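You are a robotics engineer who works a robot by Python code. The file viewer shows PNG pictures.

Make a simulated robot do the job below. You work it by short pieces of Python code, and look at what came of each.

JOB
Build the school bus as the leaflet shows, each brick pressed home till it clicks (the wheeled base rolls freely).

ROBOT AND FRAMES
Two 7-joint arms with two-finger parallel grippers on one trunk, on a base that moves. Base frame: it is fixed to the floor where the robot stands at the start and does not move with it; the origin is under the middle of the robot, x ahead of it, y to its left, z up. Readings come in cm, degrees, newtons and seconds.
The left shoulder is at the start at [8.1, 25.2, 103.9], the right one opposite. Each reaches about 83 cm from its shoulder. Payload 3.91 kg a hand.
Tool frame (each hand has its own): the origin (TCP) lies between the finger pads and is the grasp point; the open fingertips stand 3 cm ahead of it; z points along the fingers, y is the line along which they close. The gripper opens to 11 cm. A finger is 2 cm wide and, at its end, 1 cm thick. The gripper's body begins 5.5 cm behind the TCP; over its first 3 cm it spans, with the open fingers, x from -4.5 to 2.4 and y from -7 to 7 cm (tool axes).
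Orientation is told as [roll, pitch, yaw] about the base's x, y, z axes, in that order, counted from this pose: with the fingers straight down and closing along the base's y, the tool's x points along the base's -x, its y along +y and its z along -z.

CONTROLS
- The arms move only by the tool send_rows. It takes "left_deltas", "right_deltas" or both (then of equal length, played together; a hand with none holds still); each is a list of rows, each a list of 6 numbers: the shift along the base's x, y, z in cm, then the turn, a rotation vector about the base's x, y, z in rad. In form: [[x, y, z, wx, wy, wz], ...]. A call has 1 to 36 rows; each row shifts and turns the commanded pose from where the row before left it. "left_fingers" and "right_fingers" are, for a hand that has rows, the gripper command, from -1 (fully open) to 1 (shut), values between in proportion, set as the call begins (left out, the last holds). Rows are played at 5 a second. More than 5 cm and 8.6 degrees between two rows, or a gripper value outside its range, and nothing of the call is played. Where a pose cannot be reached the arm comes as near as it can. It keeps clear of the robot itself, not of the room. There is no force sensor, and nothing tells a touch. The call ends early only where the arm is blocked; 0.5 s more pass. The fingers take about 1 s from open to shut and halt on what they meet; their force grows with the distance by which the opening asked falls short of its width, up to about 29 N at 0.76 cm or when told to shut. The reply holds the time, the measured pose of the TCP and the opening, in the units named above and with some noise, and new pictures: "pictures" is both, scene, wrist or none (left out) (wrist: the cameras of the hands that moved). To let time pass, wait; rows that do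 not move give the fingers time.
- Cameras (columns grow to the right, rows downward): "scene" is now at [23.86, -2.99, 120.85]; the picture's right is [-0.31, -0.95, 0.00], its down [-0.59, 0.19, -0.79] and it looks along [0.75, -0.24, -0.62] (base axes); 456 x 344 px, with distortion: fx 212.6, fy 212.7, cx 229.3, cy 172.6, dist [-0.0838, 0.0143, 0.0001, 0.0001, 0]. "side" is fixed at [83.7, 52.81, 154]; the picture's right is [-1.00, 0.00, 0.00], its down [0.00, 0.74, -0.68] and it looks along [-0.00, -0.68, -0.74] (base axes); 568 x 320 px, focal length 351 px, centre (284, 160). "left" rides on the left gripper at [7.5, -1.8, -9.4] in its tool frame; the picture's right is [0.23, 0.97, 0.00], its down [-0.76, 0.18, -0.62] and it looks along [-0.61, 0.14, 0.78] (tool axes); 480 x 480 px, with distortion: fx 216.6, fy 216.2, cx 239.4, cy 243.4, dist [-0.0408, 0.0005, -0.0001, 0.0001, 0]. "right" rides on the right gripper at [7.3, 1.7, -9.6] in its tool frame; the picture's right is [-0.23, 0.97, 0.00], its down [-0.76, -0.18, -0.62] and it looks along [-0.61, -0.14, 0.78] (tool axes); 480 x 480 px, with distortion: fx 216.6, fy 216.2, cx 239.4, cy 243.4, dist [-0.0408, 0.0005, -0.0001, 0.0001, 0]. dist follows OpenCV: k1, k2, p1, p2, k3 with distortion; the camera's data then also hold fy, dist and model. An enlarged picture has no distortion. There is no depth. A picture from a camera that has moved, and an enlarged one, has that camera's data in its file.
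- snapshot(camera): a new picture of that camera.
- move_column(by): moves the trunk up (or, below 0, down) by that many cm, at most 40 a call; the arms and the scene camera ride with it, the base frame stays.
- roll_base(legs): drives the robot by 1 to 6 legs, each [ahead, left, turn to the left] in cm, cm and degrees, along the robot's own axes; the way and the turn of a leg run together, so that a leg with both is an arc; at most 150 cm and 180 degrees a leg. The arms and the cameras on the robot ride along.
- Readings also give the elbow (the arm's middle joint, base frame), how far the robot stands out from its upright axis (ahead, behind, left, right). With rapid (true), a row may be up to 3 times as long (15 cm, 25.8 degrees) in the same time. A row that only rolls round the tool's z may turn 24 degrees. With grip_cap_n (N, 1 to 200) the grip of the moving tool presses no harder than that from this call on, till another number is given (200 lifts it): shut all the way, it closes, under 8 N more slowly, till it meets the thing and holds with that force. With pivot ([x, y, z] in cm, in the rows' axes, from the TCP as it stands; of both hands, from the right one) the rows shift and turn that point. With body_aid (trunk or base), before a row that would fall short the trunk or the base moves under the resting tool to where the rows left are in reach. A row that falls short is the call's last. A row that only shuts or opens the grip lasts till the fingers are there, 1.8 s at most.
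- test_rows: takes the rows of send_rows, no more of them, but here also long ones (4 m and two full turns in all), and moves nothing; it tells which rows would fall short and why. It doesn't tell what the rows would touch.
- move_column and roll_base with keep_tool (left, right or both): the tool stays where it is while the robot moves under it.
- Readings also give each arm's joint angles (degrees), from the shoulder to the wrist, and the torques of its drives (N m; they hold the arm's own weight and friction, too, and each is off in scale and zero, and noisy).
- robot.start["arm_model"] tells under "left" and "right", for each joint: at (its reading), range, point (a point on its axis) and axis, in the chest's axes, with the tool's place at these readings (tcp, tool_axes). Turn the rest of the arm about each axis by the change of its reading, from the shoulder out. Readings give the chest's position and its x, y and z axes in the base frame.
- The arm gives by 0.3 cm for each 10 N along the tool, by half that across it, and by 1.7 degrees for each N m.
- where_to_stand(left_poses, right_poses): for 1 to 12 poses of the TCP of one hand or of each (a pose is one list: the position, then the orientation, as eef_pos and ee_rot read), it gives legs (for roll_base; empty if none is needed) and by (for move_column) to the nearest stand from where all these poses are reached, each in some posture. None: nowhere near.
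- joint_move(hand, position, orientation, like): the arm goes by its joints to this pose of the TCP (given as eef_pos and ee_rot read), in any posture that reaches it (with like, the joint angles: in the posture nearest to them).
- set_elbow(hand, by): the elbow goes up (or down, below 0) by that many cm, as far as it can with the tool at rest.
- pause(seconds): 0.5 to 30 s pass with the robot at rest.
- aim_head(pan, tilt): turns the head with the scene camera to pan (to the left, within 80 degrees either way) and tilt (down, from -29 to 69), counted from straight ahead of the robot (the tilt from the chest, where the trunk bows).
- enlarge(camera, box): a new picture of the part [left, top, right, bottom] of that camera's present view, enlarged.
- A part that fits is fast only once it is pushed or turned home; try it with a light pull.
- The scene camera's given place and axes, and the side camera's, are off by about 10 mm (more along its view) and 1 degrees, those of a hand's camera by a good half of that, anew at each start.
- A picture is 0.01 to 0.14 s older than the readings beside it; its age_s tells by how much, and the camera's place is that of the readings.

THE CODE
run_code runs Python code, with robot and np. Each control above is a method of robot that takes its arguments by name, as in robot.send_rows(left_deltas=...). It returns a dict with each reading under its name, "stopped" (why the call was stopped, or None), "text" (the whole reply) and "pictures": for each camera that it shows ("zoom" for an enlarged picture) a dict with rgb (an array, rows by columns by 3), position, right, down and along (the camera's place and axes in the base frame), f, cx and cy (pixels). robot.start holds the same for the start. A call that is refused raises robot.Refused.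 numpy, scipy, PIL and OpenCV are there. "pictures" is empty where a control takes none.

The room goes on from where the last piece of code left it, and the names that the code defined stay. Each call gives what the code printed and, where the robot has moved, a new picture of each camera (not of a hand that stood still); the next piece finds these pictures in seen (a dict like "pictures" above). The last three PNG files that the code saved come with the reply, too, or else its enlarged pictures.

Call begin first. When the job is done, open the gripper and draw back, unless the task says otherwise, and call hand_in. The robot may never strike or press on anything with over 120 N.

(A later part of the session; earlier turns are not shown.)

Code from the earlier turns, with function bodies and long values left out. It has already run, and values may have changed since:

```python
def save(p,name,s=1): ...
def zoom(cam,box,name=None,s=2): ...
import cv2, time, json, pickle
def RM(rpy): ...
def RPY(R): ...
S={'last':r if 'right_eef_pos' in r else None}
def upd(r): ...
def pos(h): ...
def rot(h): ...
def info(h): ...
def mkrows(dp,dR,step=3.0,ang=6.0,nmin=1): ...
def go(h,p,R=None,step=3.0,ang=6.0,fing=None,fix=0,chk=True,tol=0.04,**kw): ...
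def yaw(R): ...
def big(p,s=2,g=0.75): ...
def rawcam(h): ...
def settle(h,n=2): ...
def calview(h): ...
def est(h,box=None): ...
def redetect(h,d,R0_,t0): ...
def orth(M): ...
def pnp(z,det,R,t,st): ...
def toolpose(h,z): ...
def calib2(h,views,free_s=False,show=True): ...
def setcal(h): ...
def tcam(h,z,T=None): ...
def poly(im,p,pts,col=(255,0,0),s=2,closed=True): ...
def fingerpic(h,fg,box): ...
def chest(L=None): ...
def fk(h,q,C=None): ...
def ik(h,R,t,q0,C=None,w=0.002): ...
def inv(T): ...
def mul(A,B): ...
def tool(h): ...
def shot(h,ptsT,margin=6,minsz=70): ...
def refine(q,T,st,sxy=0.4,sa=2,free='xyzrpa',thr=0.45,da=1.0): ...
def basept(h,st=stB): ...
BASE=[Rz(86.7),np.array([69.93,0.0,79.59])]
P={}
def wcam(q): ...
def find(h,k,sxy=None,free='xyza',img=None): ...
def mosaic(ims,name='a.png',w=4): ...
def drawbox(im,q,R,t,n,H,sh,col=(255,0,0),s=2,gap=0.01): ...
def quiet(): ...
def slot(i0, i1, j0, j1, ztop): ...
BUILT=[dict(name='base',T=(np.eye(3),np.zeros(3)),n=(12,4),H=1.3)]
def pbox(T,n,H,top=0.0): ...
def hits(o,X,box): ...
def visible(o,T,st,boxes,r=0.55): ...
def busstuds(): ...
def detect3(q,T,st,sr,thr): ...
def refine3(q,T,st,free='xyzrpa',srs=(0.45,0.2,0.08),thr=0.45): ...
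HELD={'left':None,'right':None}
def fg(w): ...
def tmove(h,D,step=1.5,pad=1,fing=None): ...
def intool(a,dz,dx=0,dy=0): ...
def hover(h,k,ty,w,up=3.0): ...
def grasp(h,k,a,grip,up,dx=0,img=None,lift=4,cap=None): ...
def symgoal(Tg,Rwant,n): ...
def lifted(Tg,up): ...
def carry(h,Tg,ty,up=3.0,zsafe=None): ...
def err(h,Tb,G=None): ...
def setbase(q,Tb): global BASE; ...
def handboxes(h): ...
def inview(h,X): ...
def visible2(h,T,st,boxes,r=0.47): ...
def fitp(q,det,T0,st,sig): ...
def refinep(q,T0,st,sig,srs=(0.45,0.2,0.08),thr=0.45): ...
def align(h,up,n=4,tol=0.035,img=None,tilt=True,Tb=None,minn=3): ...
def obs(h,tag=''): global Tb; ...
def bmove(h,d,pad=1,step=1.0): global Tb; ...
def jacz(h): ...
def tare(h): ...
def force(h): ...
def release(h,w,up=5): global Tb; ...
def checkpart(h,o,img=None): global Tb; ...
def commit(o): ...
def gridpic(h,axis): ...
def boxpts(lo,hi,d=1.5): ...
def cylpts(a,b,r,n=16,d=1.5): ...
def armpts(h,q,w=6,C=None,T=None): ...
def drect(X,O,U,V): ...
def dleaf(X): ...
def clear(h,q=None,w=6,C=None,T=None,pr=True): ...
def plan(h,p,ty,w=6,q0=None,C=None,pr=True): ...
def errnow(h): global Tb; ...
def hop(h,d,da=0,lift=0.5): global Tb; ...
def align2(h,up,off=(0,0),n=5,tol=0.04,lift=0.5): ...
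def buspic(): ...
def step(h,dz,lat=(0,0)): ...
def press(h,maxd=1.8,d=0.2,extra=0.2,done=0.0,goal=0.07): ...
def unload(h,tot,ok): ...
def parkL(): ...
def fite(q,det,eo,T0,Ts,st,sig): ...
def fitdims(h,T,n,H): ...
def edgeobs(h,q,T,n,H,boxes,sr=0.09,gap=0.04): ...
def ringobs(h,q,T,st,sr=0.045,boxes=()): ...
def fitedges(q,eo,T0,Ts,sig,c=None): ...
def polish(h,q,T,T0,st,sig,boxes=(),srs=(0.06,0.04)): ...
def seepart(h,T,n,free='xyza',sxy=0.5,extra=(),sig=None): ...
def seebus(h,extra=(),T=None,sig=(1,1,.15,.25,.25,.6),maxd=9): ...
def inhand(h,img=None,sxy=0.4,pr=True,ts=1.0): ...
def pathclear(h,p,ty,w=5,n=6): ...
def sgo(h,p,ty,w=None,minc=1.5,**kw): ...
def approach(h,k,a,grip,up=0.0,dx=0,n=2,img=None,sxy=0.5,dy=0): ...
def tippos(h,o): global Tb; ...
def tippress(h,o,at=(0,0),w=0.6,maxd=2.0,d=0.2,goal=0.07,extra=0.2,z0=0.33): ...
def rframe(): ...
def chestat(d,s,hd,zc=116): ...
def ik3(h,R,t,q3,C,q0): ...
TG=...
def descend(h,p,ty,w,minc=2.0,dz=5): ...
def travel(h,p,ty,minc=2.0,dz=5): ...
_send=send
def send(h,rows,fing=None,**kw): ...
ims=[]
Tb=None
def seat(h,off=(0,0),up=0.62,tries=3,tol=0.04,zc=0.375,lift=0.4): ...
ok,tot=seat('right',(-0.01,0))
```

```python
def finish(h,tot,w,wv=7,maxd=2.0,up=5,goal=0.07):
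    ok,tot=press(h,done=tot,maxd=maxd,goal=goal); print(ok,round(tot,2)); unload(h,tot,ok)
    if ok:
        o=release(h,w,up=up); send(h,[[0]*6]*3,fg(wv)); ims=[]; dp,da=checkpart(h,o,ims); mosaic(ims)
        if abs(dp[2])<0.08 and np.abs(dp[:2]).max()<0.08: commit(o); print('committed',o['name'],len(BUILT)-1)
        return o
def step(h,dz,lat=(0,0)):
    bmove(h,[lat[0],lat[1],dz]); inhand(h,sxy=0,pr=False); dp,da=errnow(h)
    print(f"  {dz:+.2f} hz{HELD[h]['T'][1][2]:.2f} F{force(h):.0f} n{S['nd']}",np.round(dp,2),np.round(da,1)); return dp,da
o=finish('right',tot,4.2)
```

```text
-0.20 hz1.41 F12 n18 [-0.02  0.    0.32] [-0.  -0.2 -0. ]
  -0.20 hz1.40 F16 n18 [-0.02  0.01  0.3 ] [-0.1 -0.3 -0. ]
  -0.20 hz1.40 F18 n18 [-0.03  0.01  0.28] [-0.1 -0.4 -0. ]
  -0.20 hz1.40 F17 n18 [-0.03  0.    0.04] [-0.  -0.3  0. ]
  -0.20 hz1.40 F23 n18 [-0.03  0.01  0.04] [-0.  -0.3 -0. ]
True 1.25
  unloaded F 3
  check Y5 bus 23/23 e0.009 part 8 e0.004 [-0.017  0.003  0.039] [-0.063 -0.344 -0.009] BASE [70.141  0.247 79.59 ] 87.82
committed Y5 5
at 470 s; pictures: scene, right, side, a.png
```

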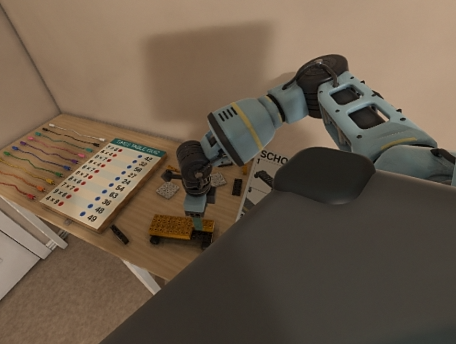

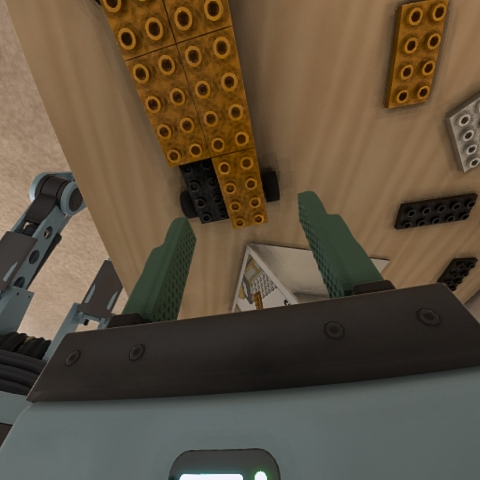

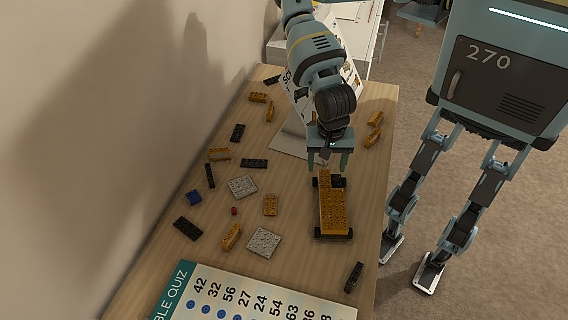

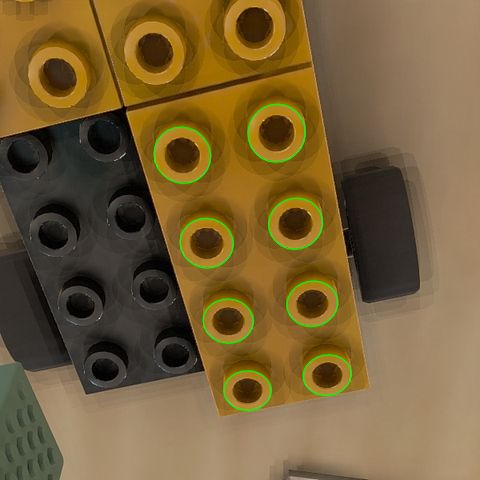

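```python
def overto(ty,w):
    send('right',[[0]*6],fg(w))
    travel('right',[72,-5,108],RPY(rot('right'))[2],dz=10); travel('right',[82,-18,113],ty if abs(ty+92)<120 else 0,dz=15)
def back(ty):
    travel('right',np.r_[pos('right')[:2]+[-1.0,0.3],112],RPY(rot('right'))[2],dz=8); travel('right',[82,-18,113],(RPY(rot('right'))[2]+ty)/2,dz=12); travel('right',[72,-5,107],ty,dz=12)
    q=S['last']['right_joint angles']
    if q[2]>-108: upd(robot.set_elbow(hand='right',by=min(14,(q[2]+112)*0.27)))
    info('right')
overto(-13.6,4.0); travel('right',[89.8,-46,110],-13.6,dz=15); travel('right',P['Y6']['t']+[-0.8,0.2,10],-13.6,dz=6)
hover('right','Y6',-13.6,4.0,up=2.0); clear('right',w=4); ims=[]
T=approach('right','Y6',0,-0.10,up=2.0,n=1)
T=grasp('right','Y6',0,-0.10,2.0,img=ims,lift=2,cap=14); mosaic(ims)
```

```text
travel min clear [11.078 16.176 23.909] [131.2, 52.1, -108.8, 113.4, -76.6, 84.3, 20.3] 4.05
  travel min clear [ 7.948 14.758 39.096] [136.9, 75.3, -103.9, 111.3, -78.2, 100.4, -80.6] 4.05
  travel min clear [ 8.038  4.011 37.205] [117.0, 110.1, -82.3, 101.2, -90.3, 106.6, -125.8] 4.05
  travel min clear [ 5.326  3.305 17.698] [106.2, 107.4, -113.0, 96.3, -92.2, 65.4, -127.4] 4.05
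  clear leaf 7.5 cam wall 2.4 wrist table 12.9 body [ 103.  101. -120.   89.  -88.   56. -130.]
  Y6 8 off [ 0.022 -0.276  0.353] [-0.202 -0.484  0.426] 0.004
  Y6 8 off [-0.067 -0.086  0.017] [ 0.     0.009 -0.095] 0.005
  Y6 8 off [-0.065 -0.042  0.257] [ 0.093 -0.002 -0.091] 0.005
  Y6 8 off [ 0.029  0.095 -0.021] [ 0.002  0.004 -0.122] 0.005
  Y6 8 off [-0.026 -0.046 -0.025] [-0.     0.006 -0.114] 0.004
  width 2.49
  held 7 [-0.023  0.058  2.664] ang [ 0.032 -0.035  0.066] 0.005 w 2.49
at 494 s; pictures: scene, right, side, a.png
```

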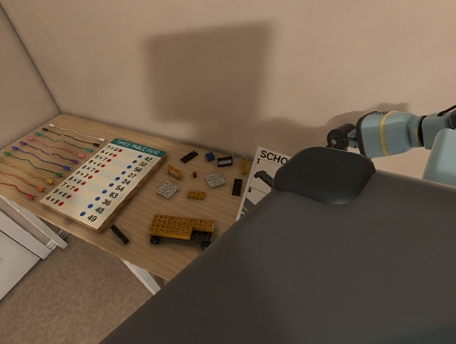

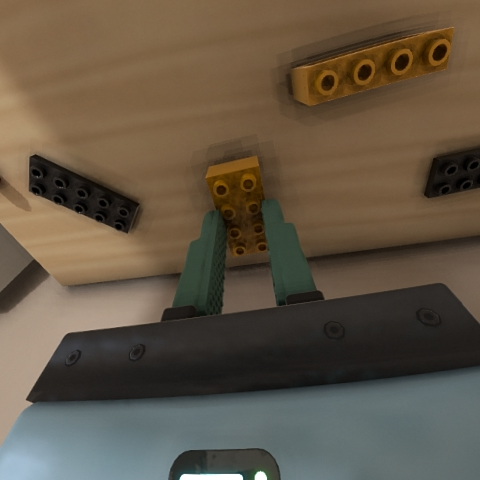

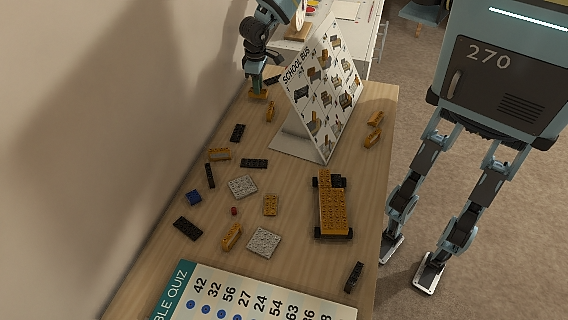

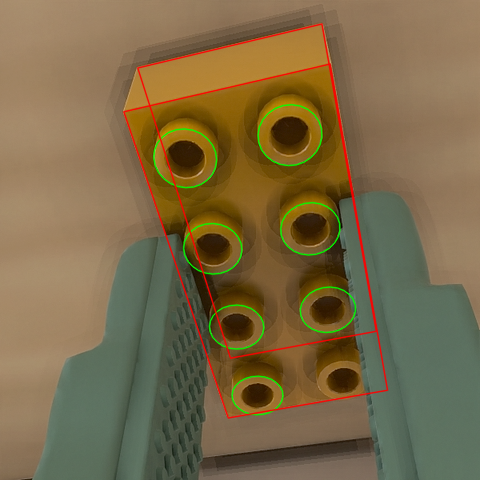

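```python
back(-92); travel('right',[68.3,-6,91],-92,dz=6)
carry('right',slot(8,11,0,1,1.91),-92,up=3.2); inhand('right'); clear('right',w=3)
for b in BUILT[1:]: b['T'][1][2]=1.91
Tb=None; errnow('right'); setbase(S['q'],Tb); align2('right',2.7,(-0.3,0.3),n=2,tol=.12); align2('right',0.8,(-0.25,0.25),n=1,tol=.15)
ok,tot=seat('right',(-0.01,0.01)); print(ok,tot); quiet()
```

```text
travel min clear [ 5.808  2.926 19.858] [103.6, 110.9, -70.0, 99.9, -86.0, 105.4, -126.9] 2.49
  travel min clear [ 7.594  8.938 38.164] [99.2, 73.7, -60.4, 111.3, -84.1, 110.5, -39.5] 2.49
  travel min clear [11.127 14.852 36.503] [101.4, 52.5, -72.0, 113.7, -88.7, 102.9, 22.4] 2.49
right pos [72.15, -5.07, 107.2] rot [-0.2, 0.1, -91.8] w 2.49 q [132.0, 51.6, -111.8, 113.4, -77.0, 82.0, 19.5] elb [78.57, -35.34, 129.8] stopped None
  travel min clear [10.409 16.253 20.444] [117.4, 47.6, -121.7, 118.1, -96.4, 65.3, 31.7] 2.49
  held 6 [-0.037  0.057  2.683] ang [-0.045 -0.14   0.091] 0.006 w 2.49
  clear leaf 9.3 fing wall 17.1 elbow table 16.8 body [ 113.   46. -122.  115. -100.   62.   32.]
  align 23 [0.214 0.003 3.156] [0.276 0.076 0.502]
  align 22 [-0.273  0.214  2.69 ] [ 0.124 -0.057  0.018]
  align 22 [-0.276  0.213  2.687] [ 0.108 -0.081  0.014]
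  align 21 [-0.334  0.27   0.704] [ 0.224 -0.066 -0.014]
  align 21 [-0.334  0.273  0.698] [ 0.153 -0.075 -0.022]
  align 21 [0.021 0.03  0.706] [ 0.292 -0.009  0.018]
  -0.15 hz2.69 F-0 n21 [0.   0.04 0.47] [ 0.2  0.  -0. ]
  -0.15 hz2.69 F1 n20 [0.01 0.04 0.34] [ 0.1 -0.  -0. ]
  -0.15 hz2.69 F2 n20 [0.01 0.04 0.35] [ 0.2 -0.   0. ]
  -0.15 hz2.69 F4 n20 [0.   0.03 0.34] [ 0.1 -0.2  0.1]
True 0.23351114548361968
at 519 s; pictures: scene, right, side
```

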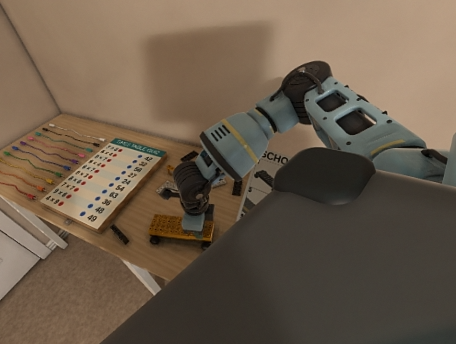

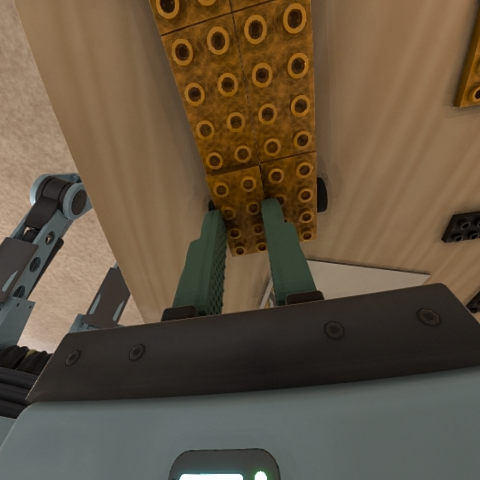

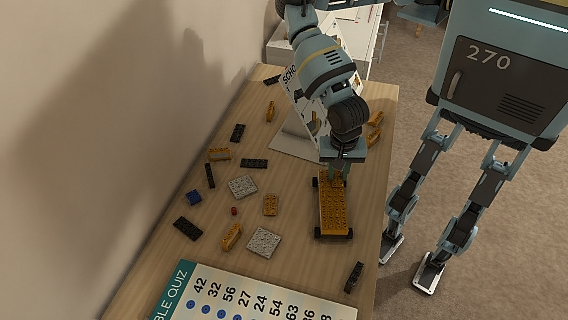

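```python
bmove('right',[0,0,0.22]); o=release('right',3.1,up=2.0); send('right',[[0]*6]*3,fg(5)); dp,da=checkpart('right',o)
if np.abs(dp[:2]).max()<0.04 and dp[2]<0.38:
    ok=tippress('right',o); print(ok)
    bmove('right',[0,0,4]); send('right',[[0]*6]*3,fg(7)); ims=[]; dp,da=checkpart('right',o,ims); mosaic(ims)
```

```text
check Y6 bus 20/20 e0.009 part 8 e0.004 [0.01  0.024 0.296] [-0.592 -0.21  -0.003] BASE [70.169  0.294 79.59 ] 87.79
  tip [0.02  0.09  1.895]
  tip [-0.018 -0.093  0.68 ]
  tot-0.15 F1 [-0.039 -0.09   0.469]
  tot0.05 F4 [-0.06  -0.067  0.354]
  tot0.25 F7 [-0.062 -0.076  0.325]
  tot0.45 F12 [-0.064 -0.074  0.303]
  tot0.65 F15 [-0.066 -0.074  0.289]
  tot0.85 F19 [-0.07  -0.074  0.258]
  tot1.05 F19 [-0.056 -0.072  0.002]
  extra F20 [-0.056 -0.075  0.003]
True
  check Y6 bus 26/26 e0.010 part 8 e0.005 [ 0.006  0.008 -0.025] [-0.048 -0.285 -0.022] BASE [70.138  0.302 79.59 ] 87.74
at 535 s; pictures: scene, right, side, a.png
```

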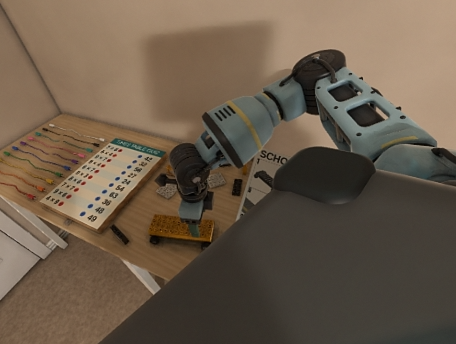

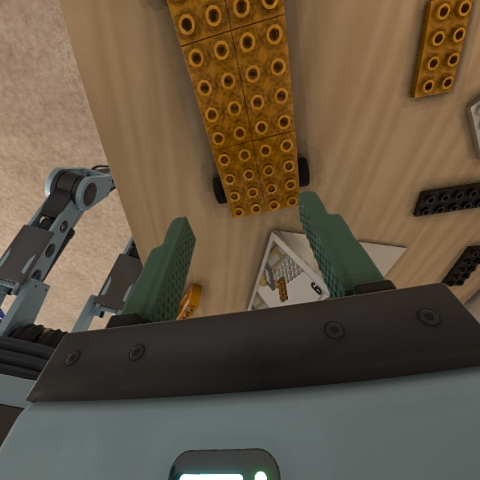

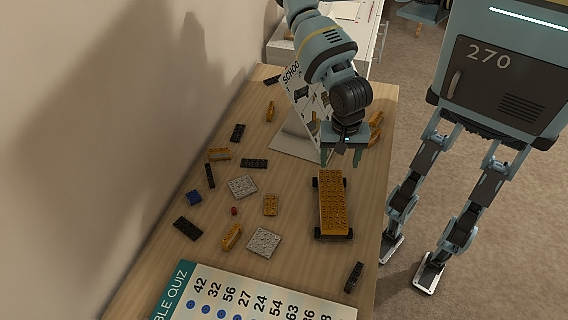

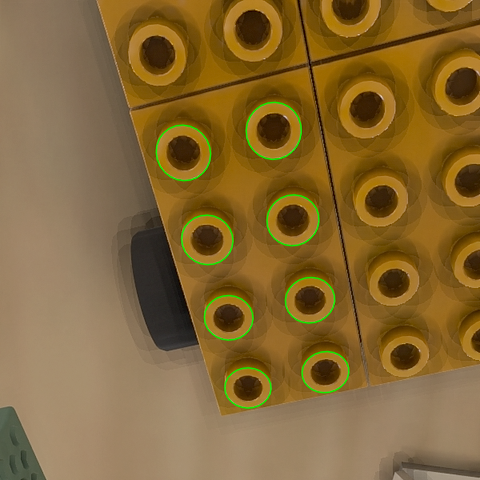

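```python
commit(o)
overto(-11.6,8.6); travel('right',[95,-29,111],-11.6,dz=15); _=plan('right',TG['K3'][0],-11.6,8.6)
travel('right',P['K3']['t']+[-0.8,0.2,10],-11.6,dz=6)
hover('right','K3',-11.6,8.6,up=2.0); clear('right',w=8.6); ims=[]
T=approach('right','K3',90,-0.06,up=2.0,n=1,img=ims); mosaic(ims)
```

```text
travel min clear [12.587 16.306 28.255] [132.6, 51.3, -110.4, 113.2, -76.2, 83.7, 20.6] 8.6
  travel min clear [ 7.987 14.62  38.883] [137.2, 74.9, -104.6, 111.2, -78.1, 100.1, -82.4] 8.6
  travel min clear [ 8.705  3.701 40.139] [132.4, 84.0, -101.6, 89.5, -87.6, 102.7, -113.2] 8.6
[96.9, -29.4, 79.8] -11.6 ik err 0.0  clear leaf 5.6 fore wall 2.0 wrist table 9.3 body [  93.   72. -113.   71.  -82.   54. -121.]
  travel min clear [ 3.453  2.413 16.776] [107.2, 77.8, -116.3, 80.7, -85.1, 63.8, -117.1] 8.6
  clear leaf 6.5 fore wall 2.1 wrist table 11.5 body [  99.   73. -117.   74.  -82.   55. -120.]
  K3 10 off [-0.046 -0.185  0.219] [0.185 0.498 0.147] 0.008
  K3 10 off [-0.069  0.062  0.001] [-0.007 -0.009  0.147] 0.007
at 553 s; pictures: scene, right, side, a.png
```

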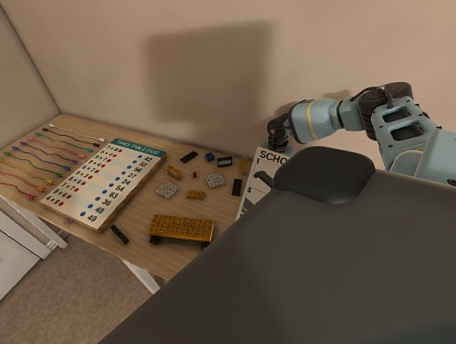

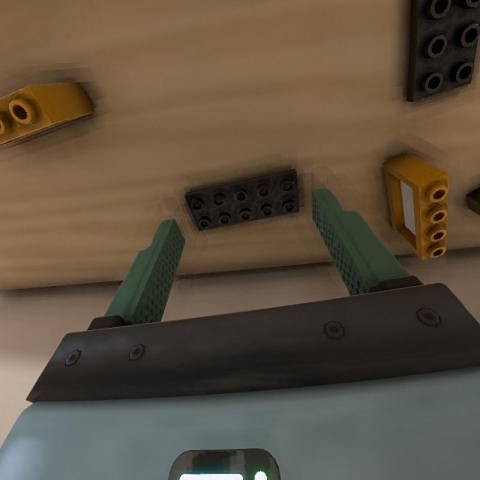

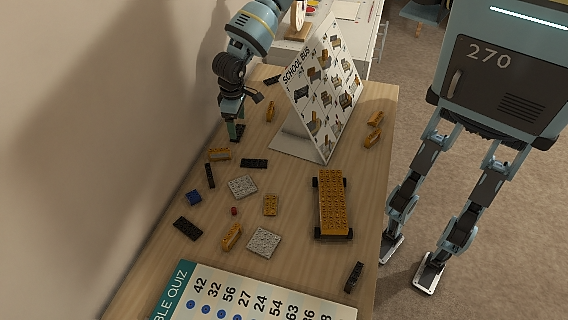

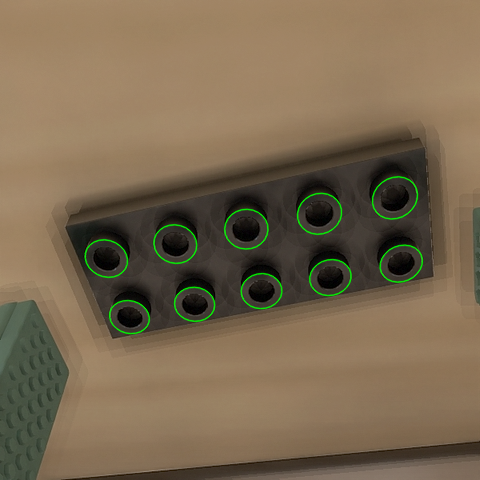

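```python
send('right',[[0]*6]*2,fg(7.95)); ims=[]
T=grasp('right','K3',90,-0.08,2.0,img=ims,lift=1.5,cap=14); mosaic(ims)
```

```text
K3 10 off [-0.075  0.037  0.299] [-0.104 -0.115  0.085] 0.007
  K3 10 off [0.015 0.038 0.018] [-0.025 -0.014  0.121] 0.007
  width 7.28
  held 10 [0.013 0.056 2.706] ang [-0.431 -0.092 90.   ] 0.007 w 7.28
at 556 s; pictures: scene, right, side, a.png
```

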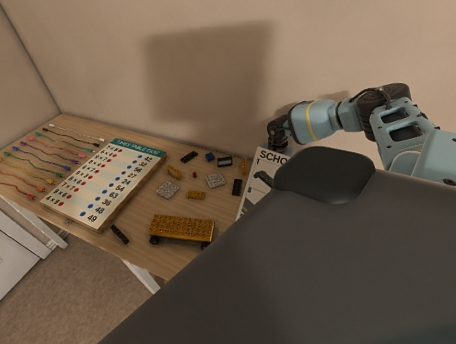

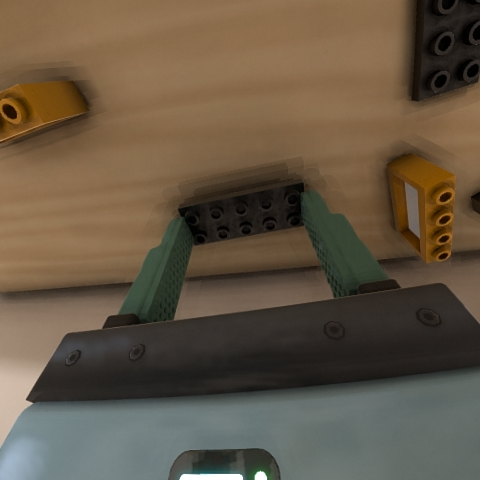

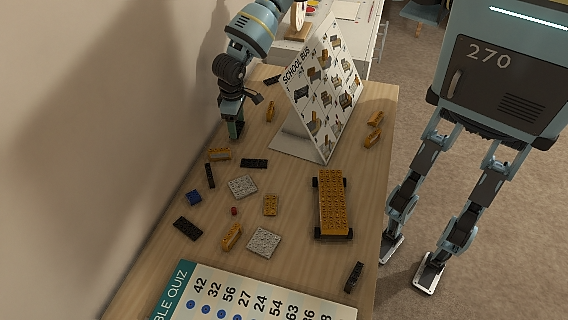

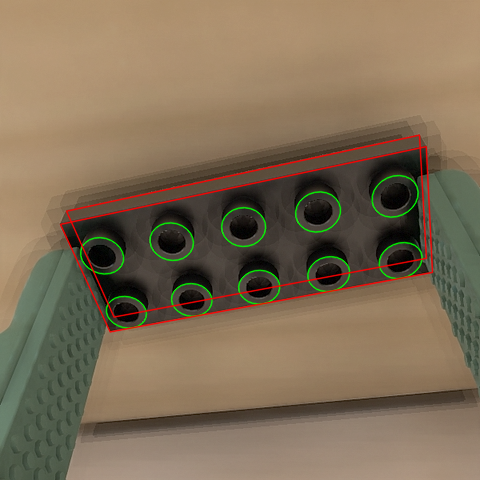

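```python
back(-2); travel('right',[71.6,-2,92],-2,dz=6)
Z1=1.91; Z2=Z1+0.64
carry('right',slot(5,9,2,3,Z2),-2,up=2.0); inhand('right'); clear('right',w=7.3)
Tb=None; errnow('right'); setbase(S['q'],Tb); align2('right',1.0,(0,0),n=1,tol=.12)
ok,tot=seat('right',(0,0)); print(ok,tot); quiet()
```

```text
travel min clear [ 4.08   2.028 18.588] [123.6, 82.4, -91.0, 85.7, -89.0, 104.7, -115.4] 7.28
  travel min clear [ 8.022 10.563 40.558] [122.0, 75.5, -88.3, 111.6, -80.3, 103.7, -86.3] 7.28
  travel min clear [ 9.056 14.897 36.292] [119.8, 53.3, -96.1, 113.6, -82.2, 90.5, -68.3] 7.28
right pos [71.9, -4.97, 106.81] rot [-0.5, 0.3, -2.1] w 7.28 q [131.8, 51.4, -111.5, 113.4, -77.0, 82.5, -70.0] elb [78.65, -34.71, 129.33] stopped None
  travel min clear [10.715 16.718 21.332] [113.5, 43.8, -116.5, 106.1, -91.9, 67.2, -66.7] 7.28
  held 10 [0.016 0.056 2.7  ] ang [-0.419 -0.157 90.007] 0.007 w 7.28
  clear leaf 8.9 fing wall 18.1 elbow table 16.3 body [ 110.   42. -120.  103.  -96.   62.  -66.]
  align 34 [-0.008 -0.115  1.914] [-0.259 -0.163 -0.29 ]
  align 34 [-0.041 -0.039  0.925] [-0.211 -0.187  0.195]
  align 34 [-0.039 -0.038  0.926] [-0.236 -0.196  0.205]
  align 33 [0.022 0.074 0.707] [-0.187 -0.191  0.225]
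  align 33 [-0.     0.055  0.585] [-0.209 -0.183 -0.28 ]
  align 33 [0.016 0.007 0.548] [-0.201 -0.163 -0.275]
  -0.15 hz2.70 F1 n33 [0.01 0.   0.44] [-0.2 -0.2 -0.3]
  -0.15 hz2.70 F3 n33 [-0.02 -0.02  0.36] [-0.1 -0.1 -0.2]
  -0.15 hz2.70 F5 n33 [-0.01 -0.01  0.35] [-0.3 -0.2  0. ]
True 0.24216461872287273
at 580 s; pictures: scene, right, side
```

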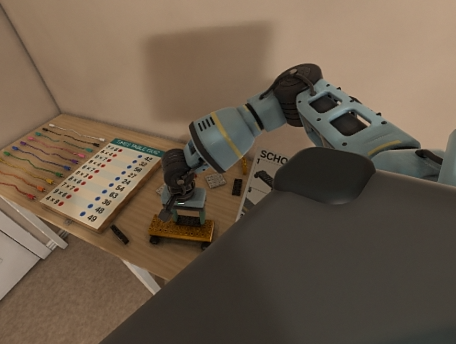

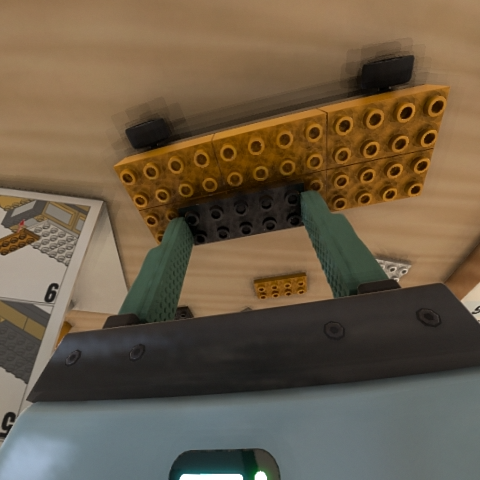

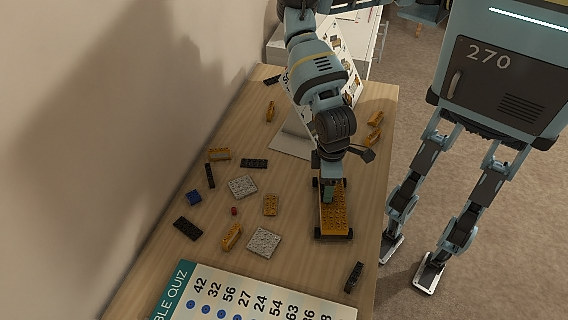

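```python
o=finish('right',tot,8.0,wv=10,maxd=2.2)
```

```text
-0.20 hz2.70 F9 n33 [-0.01 -0.01  0.33] [-0.4 -0.2  0. ]
  -0.20 hz2.69 F14 n33 [-0.01 -0.01  0.29] [-0.3 -0.2  0.1]
  -0.20 hz2.65 F17 n33 [-0.   -0.01  0.29] [-0.6  0.1  0.1]
  -0.20 hz2.62 F21 n33 [-0.01 -0.    0.27] [-0.5 -0.2  0.1]
  -0.20 hz2.62 F19 n33 [-0.01 -0.    0.05] [-0.5 -0.3  0.1]
  -0.20 hz2.61 F22 n33 [-0.   -0.01  0.01] [-0.5 -0.2  0. ]
True 1.44
  unloaded F 1
  check K3 bus 38/38 e0.009 part 10 e0.008 [-0.004  0.009  0.018] [-0.003 -0.212 -0.   ] BASE [70.077  0.407 79.59 ] 87.83
committed K3 7
at 588 s; pictures: scene, right, side, a.png
```

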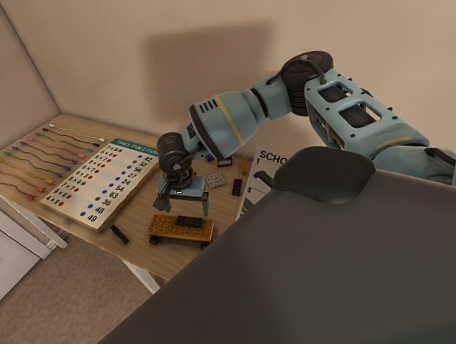

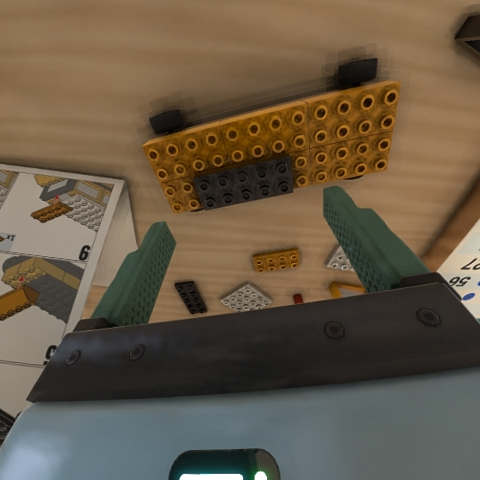

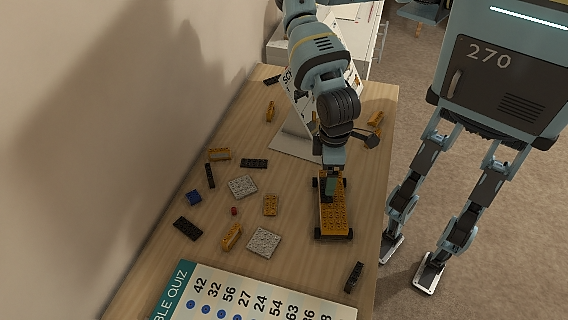

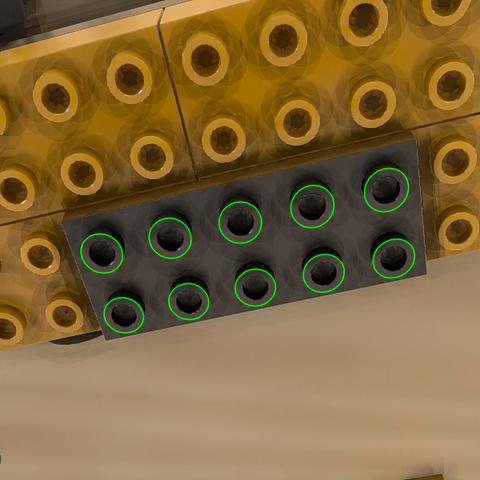

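```python
overto(-50,7.95); travel('right',[88,-42,112],-58.8,dz=15); travel('right',[85,-57.5,109],-58.8,dz=10); info('right'); _=plan('right',TG['K4'][0],-58.8,8)
travel('right',P['K4']['t']+[-0.3,0.2,10],-58.8,dz=6)
hover('right','K4',-58.8,7.95,up=2.0); clear('right',w=8); ims=[]
T=approach('right','K4',90,-0.08,up=2.0,n=1)
T=grasp('right','K4',90,-0.08,2.0,img=ims,lift=1.5,cap=14); mosaic(ims)
```

```text
travel min clear [11.669 16.509 28.326] [132.2, 51.9, -109.6, 113.2, -76.2, 84.1, -70.0] 7.99
  travel min clear [ 8.488 14.732 40.02 ] [141.8, 74.8, -110.9, 111.2, -77.2, 98.0, -44.6] 7.99
  travel min clear [ 7.529  6.301 36.534] [126.7, 106.2, -86.3, 105.5, -89.3, 112.8, -72.5] 7.99
  travel min clear [11.724  4.728 38.622] [100.8, 128.1, -76.4, 101.5, -84.1, 96.9, -97.4] 7.99
right pos [85.03, -57.7, 109.2] rot [0.1, 0.1, -58.7] w 7.99 q [100.8, 128.1, -76.4, 101.5, -84.1, 96.9, -97.4] elb [56.3, -67.33, 124.11] stopped None
[85.4, -58.3, 79.8] -58.8 ik err 0.0  clear leaf 3.4 fore wall 4.3 body table 9.3 body [ 120.  119. -135.   87.  -95.   56.  -99.]
  travel min clear [ 6.448  4.345 16.513] [108.7, 122.6, -116.4, 95.3, -92.9, 64.3, -98.2] 7.99
  clear leaf 4.5 fore wall 4.3 body table 11.6 body [ 114.  119. -127.   90.  -93.   57.  -98.]
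  K4 10 off [-0.179 -0.119  0.434] [-0.002  0.003  0.088] 0.007
  K4 10 off [-0.045  0.102  0.026] [-0.004  0.003 -0.39 ] 0.007
  K4 10 off [0.04  0.139 0.24 ] [-0.007 -0.115 -0.379] 0.007
  K4 10 off [-0.015 -0.033  0.004] [-0.007 -0.017  0.094] 0.007
  width 7.29
  held 8 [-0.013  0.057  2.698] ang [-0.379 -0.076 89.901] 0.007 w 7.29
at 612 s; pictures: scene, right, side, a.png
```

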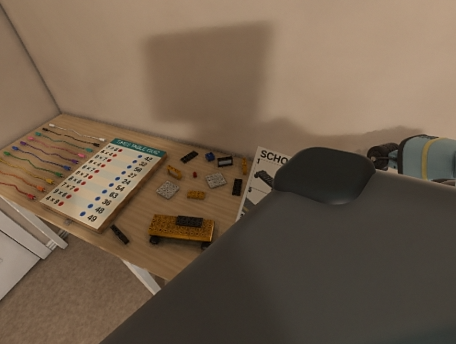

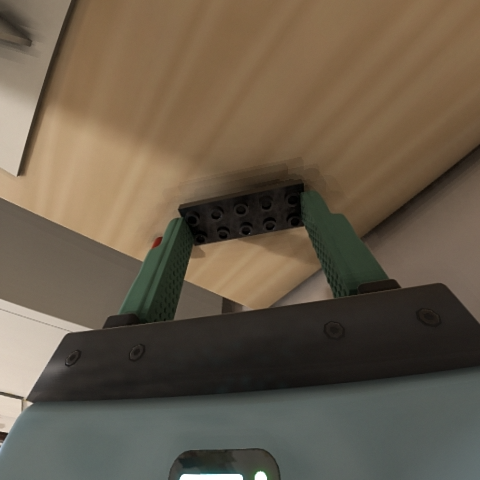

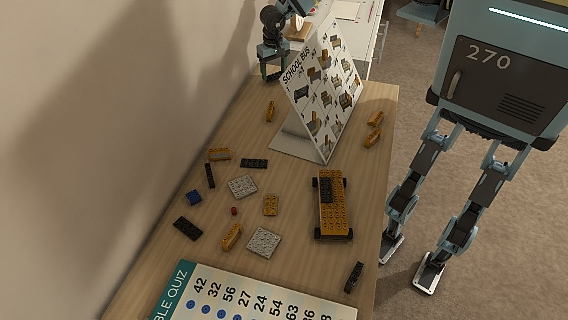

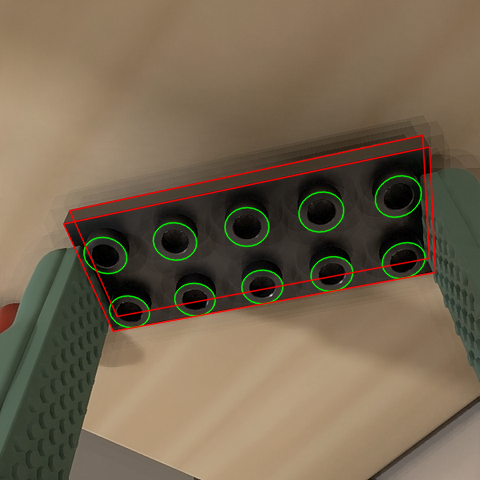

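```python
def seat(h,off=(0,0),up=0.62,tries=3,tol=0.04,zc=0.385,lift=0.4,n=5):
    for tr in range(tries):
        dp,da=align2(h,up,off,n=n,tol=tol,lift=lift); tare(h); tot=-(dp[2]-0.34); z0=dp[2]; cmd=0
        for i in range(6):
            dp,da=step(h,-0.15); tot+=0.15; cmd+=0.15
            if tot>0.22: break
            if dp[2]>0.47 and cmd-(z0-dp[2])>0.24: print('  blocked high'); break
        if dp[2]<zc and np.abs(dp[:2]).max()<0.045: return True,tot
        print('  not captured'); bmove(h,[0,0,cmd])
    return False,0
def align2(h,up,off=(0,0),n=5,tol=0.04,lift=0.5):
    for it in range(n+1):
        dp,da=errnow(h); e=dp-[off[0],off[1],up]
        ok=np.abs(e[:2]).max()<tol and abs(e[2])<0.14 and abs(da[2])<0.35
        if it==n or ok: print(f"  align it{it} n{S['nd']}",dp,da); break
        hop(h,-e*(1 if it==0 or np.abs(e[:2]).max()>0.15 else 0.8),-da[2] if abs(da[2])>0.3 else 0,lift)
    return dp,da
back(-2); travel('right',[68.4,-2,92],-2,dz=6)
carry('right',slot(5,9,0,1,Z2),-2,up=2.0); inhand('right'); clear('right',w=7.3)
Tb=None; errnow('right'); setbase(S['q'],Tb); align2('right',1.3,(0,0.2),n=2,tol=.08); align2('right',0.55,(0,0.2),n=1,tol=.1)
ok,tot=seat('right',(0,0.02),up=0.55); print(ok,tot); quiet()
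```

```text
travel min clear [ 7.303  4.682 18.415] [97.8, 129.0, -71.1, 101.1, -81.6, 99.7, -97.8] 7.29
  travel min clear [ 7.87   9.076 36.633] [90.8, 72.1, -50.8, 111.1, -86.4, 113.3, -62.0] 7.29
  travel min clear [ 9.59  14.917 36.338] [99.2, 51.7, -70.8, 113.5, -89.8, 104.0, -67.3] 7.29
right pos [71.99, -4.9, 107.62] rot [0.1, -0.4, -2.1] w 7.29 q [132.6, 50.9, -112.7, 113.3, -76.9, 81.6, -70.0] elb [78.52, -34.85, 130.03] stopped None
  travel min clear [11.338 16.948 21.308] [117.1, 41.2, -120.6, 111.0, -92.1, 64.7, -59.9] 7.29
  held 10 [-0.008  0.056  2.691] ang [-0.71  -0.104 89.931] 0.006 w 7.29
  clear leaf 9.6 fing wall 19.0 elbow table 16.2 body [ 111.   39. -122.  107.  -97.   61.  -59.]
  align it2 n20 [0.017 0.179 1.263] [-0.636 -0.204 -0.23 ]
  align it1 n25 [-0.083  0.182  0.471] [-0.613 -0.189 -0.256]
  align it5 n25 [-0.004 -0.028  0.514] [-0.598 -0.242 -0.191]
  -0.15 hz2.69 F-1 n25 [-0.02 -0.03  0.4 ] [-0.5 -0.3 -0.2]
  -0.15 hz2.69 F2 n25 [-0.01 -0.01  0.33] [-0.6 -0.2 -0. ]
  -0.15 hz2.69 F4 n25 [-0.01 -0.01  0.32] [-0.6 -0.3 -0. ]
True 0.276368368389766
at 643 s; pictures: scene, right, side
```

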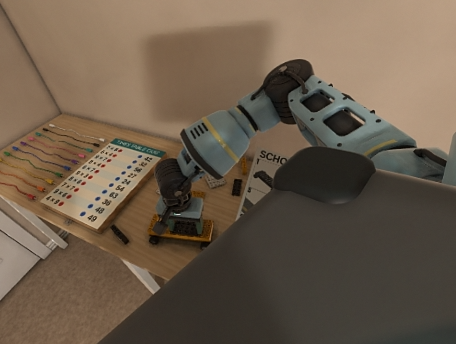

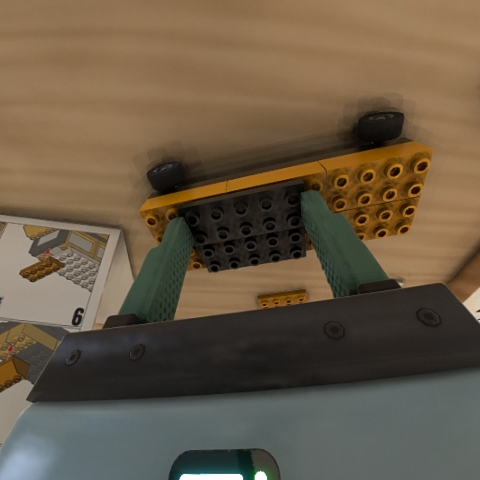

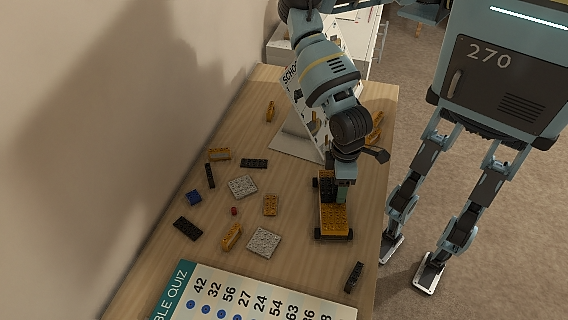

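```python
o=finish('right',tot,8.0,wv=10,maxd=2.2)
```

```text
-0.20 hz2.69 F6 n25 [-0.01 -0.01  0.32] [-0.7 -0.3 -0. ]
  -0.20 hz2.69 F11 n25 [-0.01 -0.01  0.3 ] [-0.8 -0.4 -0. ]
  -0.20 hz2.64 F18 n25 [-0.01 -0.01  0.28] [-0.9 -0.3 -0. ]
  -0.20 hz2.62 F20 n25 [-0.02 -0.01  0.26] [-0.7 -0.5 -0. ]
  -0.20 hz2.61 F23 n25 [-0.02 -0.01  0.25] [-0.9 -0.7  0. ]
  -0.20 hz2.60 F22 n25 [-0.02  0.    0.01] [-0.7 -0.6  0.1]
  -0.20 hz2.60 F26 n24 [-0.01 -0.    0.  ] [-0.6 -0.6  0. ]
True 1.68
  unloaded F 0
  check K4 bus 0/34 e9.000 part 10 e0.008 [0.044 0.004 1.261] [-0.051 -0.522 -0.059] BASE [70.089  0.382 79.59 ] 87.47
at 652 s; pictures: scene, right, side, a.png
```

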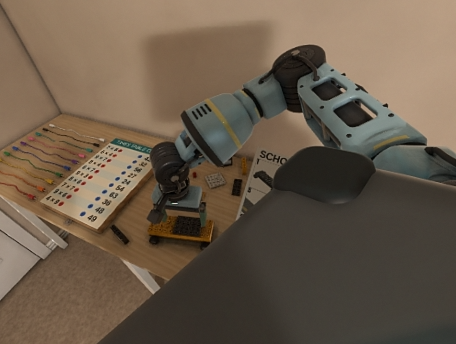

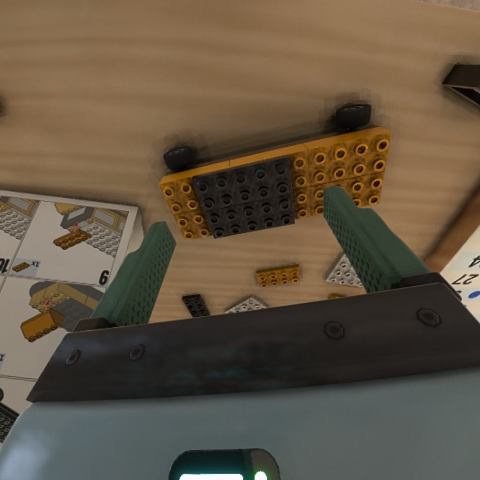

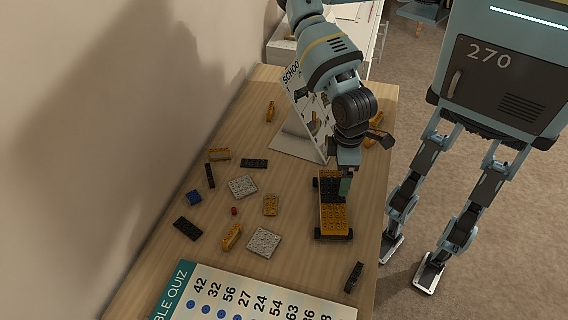

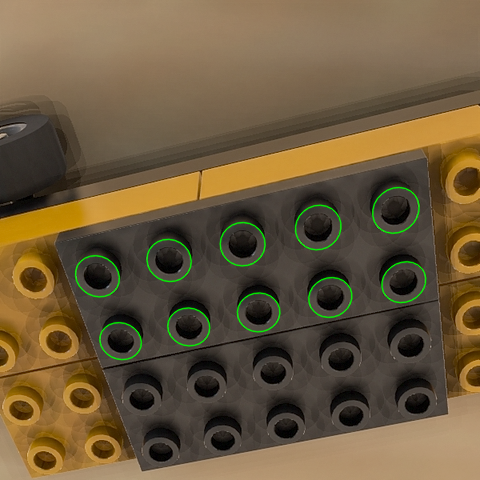

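```python
def unload(h,tot,ok):
    global Tb
    T0=Tb; bmove(h,[0,0,max(tot-(0.36 if ok else 0.1)-0.05,0)],step=0.4); Tb=T0; print('  unloaded F',round(force(h)))
Tb=None; dp,da=checkpart('right',o); quiet()
if abs(dp[2])<0.08: commit(o)
```

```text
Traceback (most recent call last):
  File "code96", line 5, in <module>
    Tb=None; dp,da=checkpart('right',o); quiet()
                   ~~~~~~~~~^^^^^^^^^^^
  File "code47", line 10, in checkpart
    Tb,st,det,e,q=seebus(h,T=Tb,extra=[pbox(mul(Tb,o['G']),o['n'],o['H'],0.3)]); setbase(q,Tb)
                                            ~~~^^^^^^^^^^^
  File "code33", line 4, in mul
    def mul(A,B): return A[0]@B[0],A[0]@B[1]+A[1]
                         ~^^^
TypeError: 'NoneType' object is not subscriptable
at 652 s; pictures: none, as the robot has not moved
```

```python
Tb=mul(inv(tool('right')),BASE); dp,da=checkpart('right',o)
if abs(dp[2])<0.08: commit(o)
overto(-80,3.6); travel('right',[87.5,-37,111],-101,dz=15); info('right')
for q3 in (-100,-120,-135,-145):
    q,e=ik3('right',RM([0,0,-101]),np.array([86.53,-38,81.7]),q3,None,np.array(S['last']['right_joint angles'])); print(q3,round(e,2),end=''); clear('right',q,3.6)
quiet()
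```

```text
check K4 bus 33/33 e0.009 part 10 e0.008 [-0.009 -0.     0.024] [-0.013 -0.477 -0.036] BASE [70.092  0.433 79.59 ] 87.41
  travel min clear [14.128 16.726 28.275] [133.7, 51.1, -112.5, 113.2, -75.5, 82.3, -70.1] 3.59
  travel min clear [ 8.378 14.789 39.091] [146.5, 73.9, -116.9, 111.4, -76.5, 96.4, -14.8] 3.59
  travel min clear [ 6.975  8.019 35.733] [143.1, 102.3, -105.0, 108.7, -90.7, 111.9, -22.1] 3.59
right pos [87.72, -37.14, 110.74] rot [0.1, -0.3, -101.0] w 3.59 q [143.1, 102.3, -105.0, 108.7, -90.7, 111.9, -22.1] elb [69.68, -59.2, 118.38] stopped None
-100 0.0  clear leaf 2.8 fore wall 8.9 body table 11.2 body [  77.   93. -100.  101.  -97.   50.  -19.]
-120 0.0  clear leaf 2.7 fore wall 8.9 body table 11.1 body [  98.   94. -120.  101.  -98.   52.  -20.]
-135 0.0  clear leaf 2.6 fore wall 8.9 body table 11.1 body [ 115.   95. -135.  101.  -99.   53.  -20.]
-145 0.0  clear leaf 2.5 fore wall 8.9 body table 11.2 body [ 126.   96. -145.  101. -100.   55.  -20.]
at 665 s; pictures: scene, right, side
```

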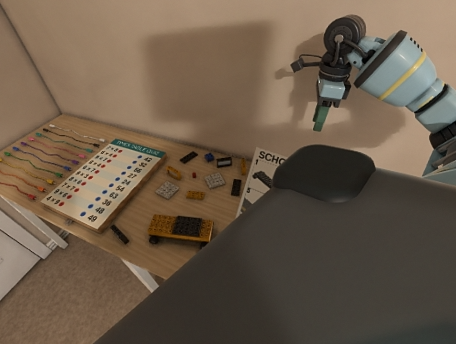

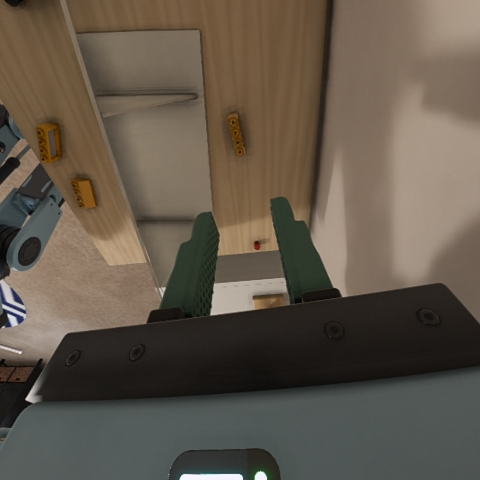

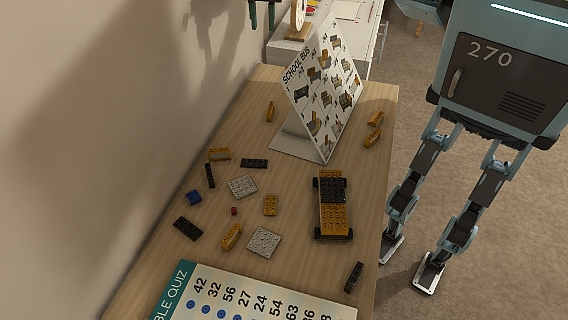

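```python
travel('right',[89,-38.5,105],-101); travel('right',[89,-38.5,87],-101,dz=6)
sgo('right',P['W3']['t']+[0,0,4.5],-101.1,step=1.5); settle('right'); clear('right',w=3.6)
ims=[]; T=approach('right','W3',0,1.1,up=3.0,n=1,img=ims)
z=zoom('side',[230,0,340,125]); save(np.hstack([cv2.resize(ims[0],(640,640)),big(z,2)[:,200:950]]),'a.png')
```

```text
travel min clear [ 8.194  6.397 34.49 ] [137.8, 105.3, -109.1, 107.2, -94.3, 102.5, -26.7] 3.59
  travel min clear [ 5.722  6.354 16.417] [120.0, 98.8, -128.0, 100.5, -97.0, 65.3, -25.6] 3.59
  clear leaf 3.8 fore wall 8.7 body table 14.1 body [ 116.   99. -128.  104.  -99.   61.  -22.]
  W3 4 off [ 0.17  -0.07   0.019] [-0.502  0.001  0.192] 0.005
  W3 4 off [-0.032 -0.022  0.084] [-0.001  0.006  0.126] 0.006
at 674 s; pictures: scene, right, side, a.png
```

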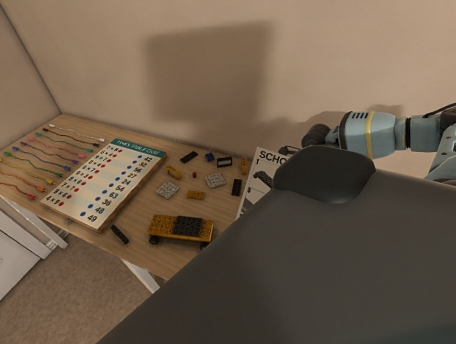

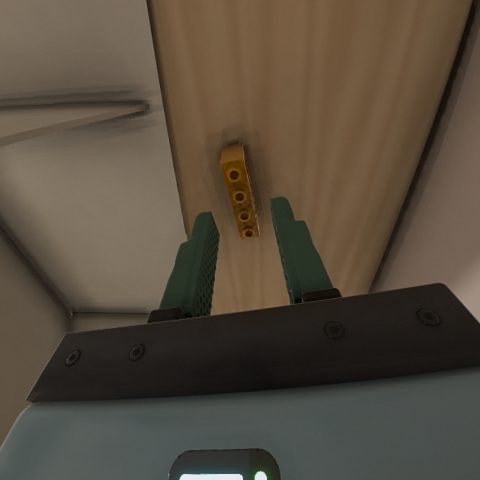

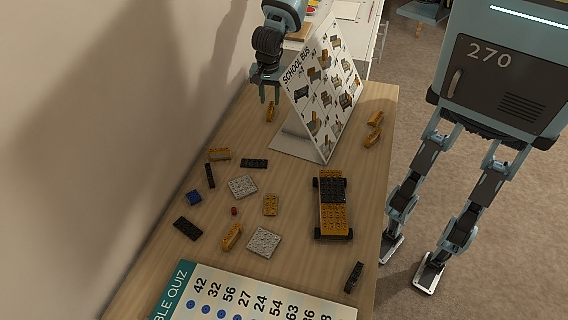

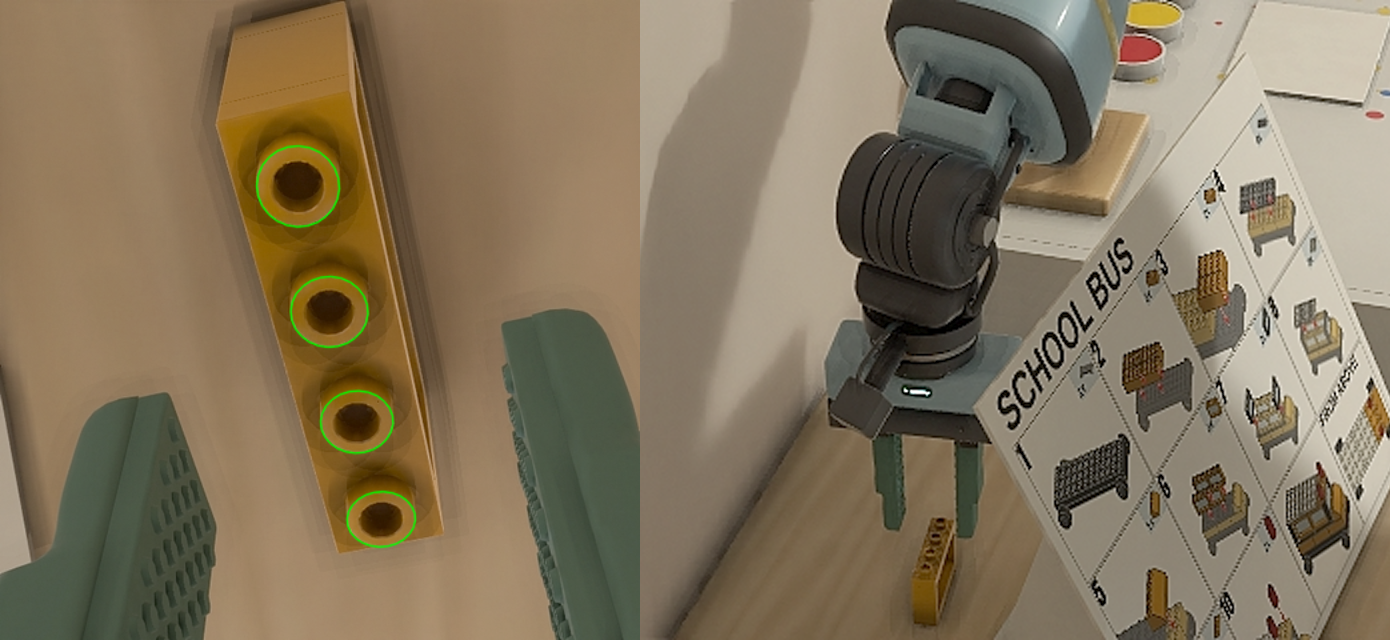

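```python
ims=[]; T=grasp('right','W3',0,1.1,3.0,img=ims,lift=3,cap=200)
travel('right',[90,-38.3,88],-101); back(-100)
def putdown(h,xy,ty,w):
    o=HELD[h]; k=o['name']; zt=P[k]['t'][2]+o['T'][1][2]
    travel(h,[xy[0],xy[1],zt+8],ty,dz=8); go(h,[xy[0],xy[1],zt+1.0],ty,step=1.5); settle(h,1); tare(h)
    zs=[]
    for i in range(3): zs.append(pos(h)[2]+0.3*i); send(h,[[0,0,-0.3,0,0,0],[0]*6]) if i<2 else None
    left=np.mean(zs)-0.6-zt
    send(h,[[0,0,-(left+0.06)/2,0,0,0]]*2+[[0]*6]); print('  down F',round(force(h)),pos(h)[2]-zt)
    W=mul(tool(h),o['T']); send(h,[[0]*6]*3,fg(w)); HELD[h]=None
    P[k]['t'][:2]=W[1][:2]; P[k]['yaw']=yaw(W[0])
    send(h,mkrows([0,0,6],np.zeros(3),1.0)+[[0]*6])
putdown('right',[59.5,-10],-100,3.6); clear('right',w=3.6)
R,t,det,q=find('right','W3',img=ims); mosaic([cv2.resize(i,(400,400)) for i in ims])
```

```text
W3 4 off [-0.038 -0.05   0.356] [0.199 0.403 0.168] 0.005
  W3 4 off [-0.07   0.096  0.036] [-0.002  0.002  0.17 ] 0.005
  W3 4 off [ 0.055 -0.039  0.043] [-0.001 -0.001 -0.342] 0.005
  width 1.46
  held 3 [0.047 0.056 1.54 ] ang [ 0.209 -0.009 -0.397] 0.005 w 1.46
  travel min clear [ 7.303  5.336 17.342] [113.4, 97.5, -121.8, 98.3, -94.7, 65.3, -27.4] 1.46
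  travel min clear [ 6.507  5.575 23.402] [122.2, 101.5, -86.1, 104.8, -88.0, 108.8, -25.7] 1.46
  travel min clear [ 7.789 12.778 40.104] [119.8, 75.2, -87.2, 111.1, -81.3, 103.6, 7.2] 1.46
  travel min clear [10.746 14.974 36.53 ] [115.7, 53.4, -92.7, 113.4, -83.8, 91.7, 29.8] 1.46
right pos [72.06, -5.0, 107.08] rot [0.0, 0.1, -100.2] w 1.46 q [130.5, 51.6, -110.7, 113.5, -77.9, 82.3, 28.3] elb [78.55, -34.85, 129.44] stopped None
  travel min clear [12.501 16.458 19.28 ] [111.5, 45.1, -121.4, 132.6, -108.3, 67.5, 60.2] 1.46
  down F 2 -0.019949152676730364
  clear leaf 10.9 fing wall 17.9 elbow table 17.1 body [ 108.   43. -123.  130. -112.   66.   61.]
W3 4 / 4 [59.524 -9.814 80.229] -100.2 e 0.001
at 701 s; pictures: scene, right, side, a.png
```

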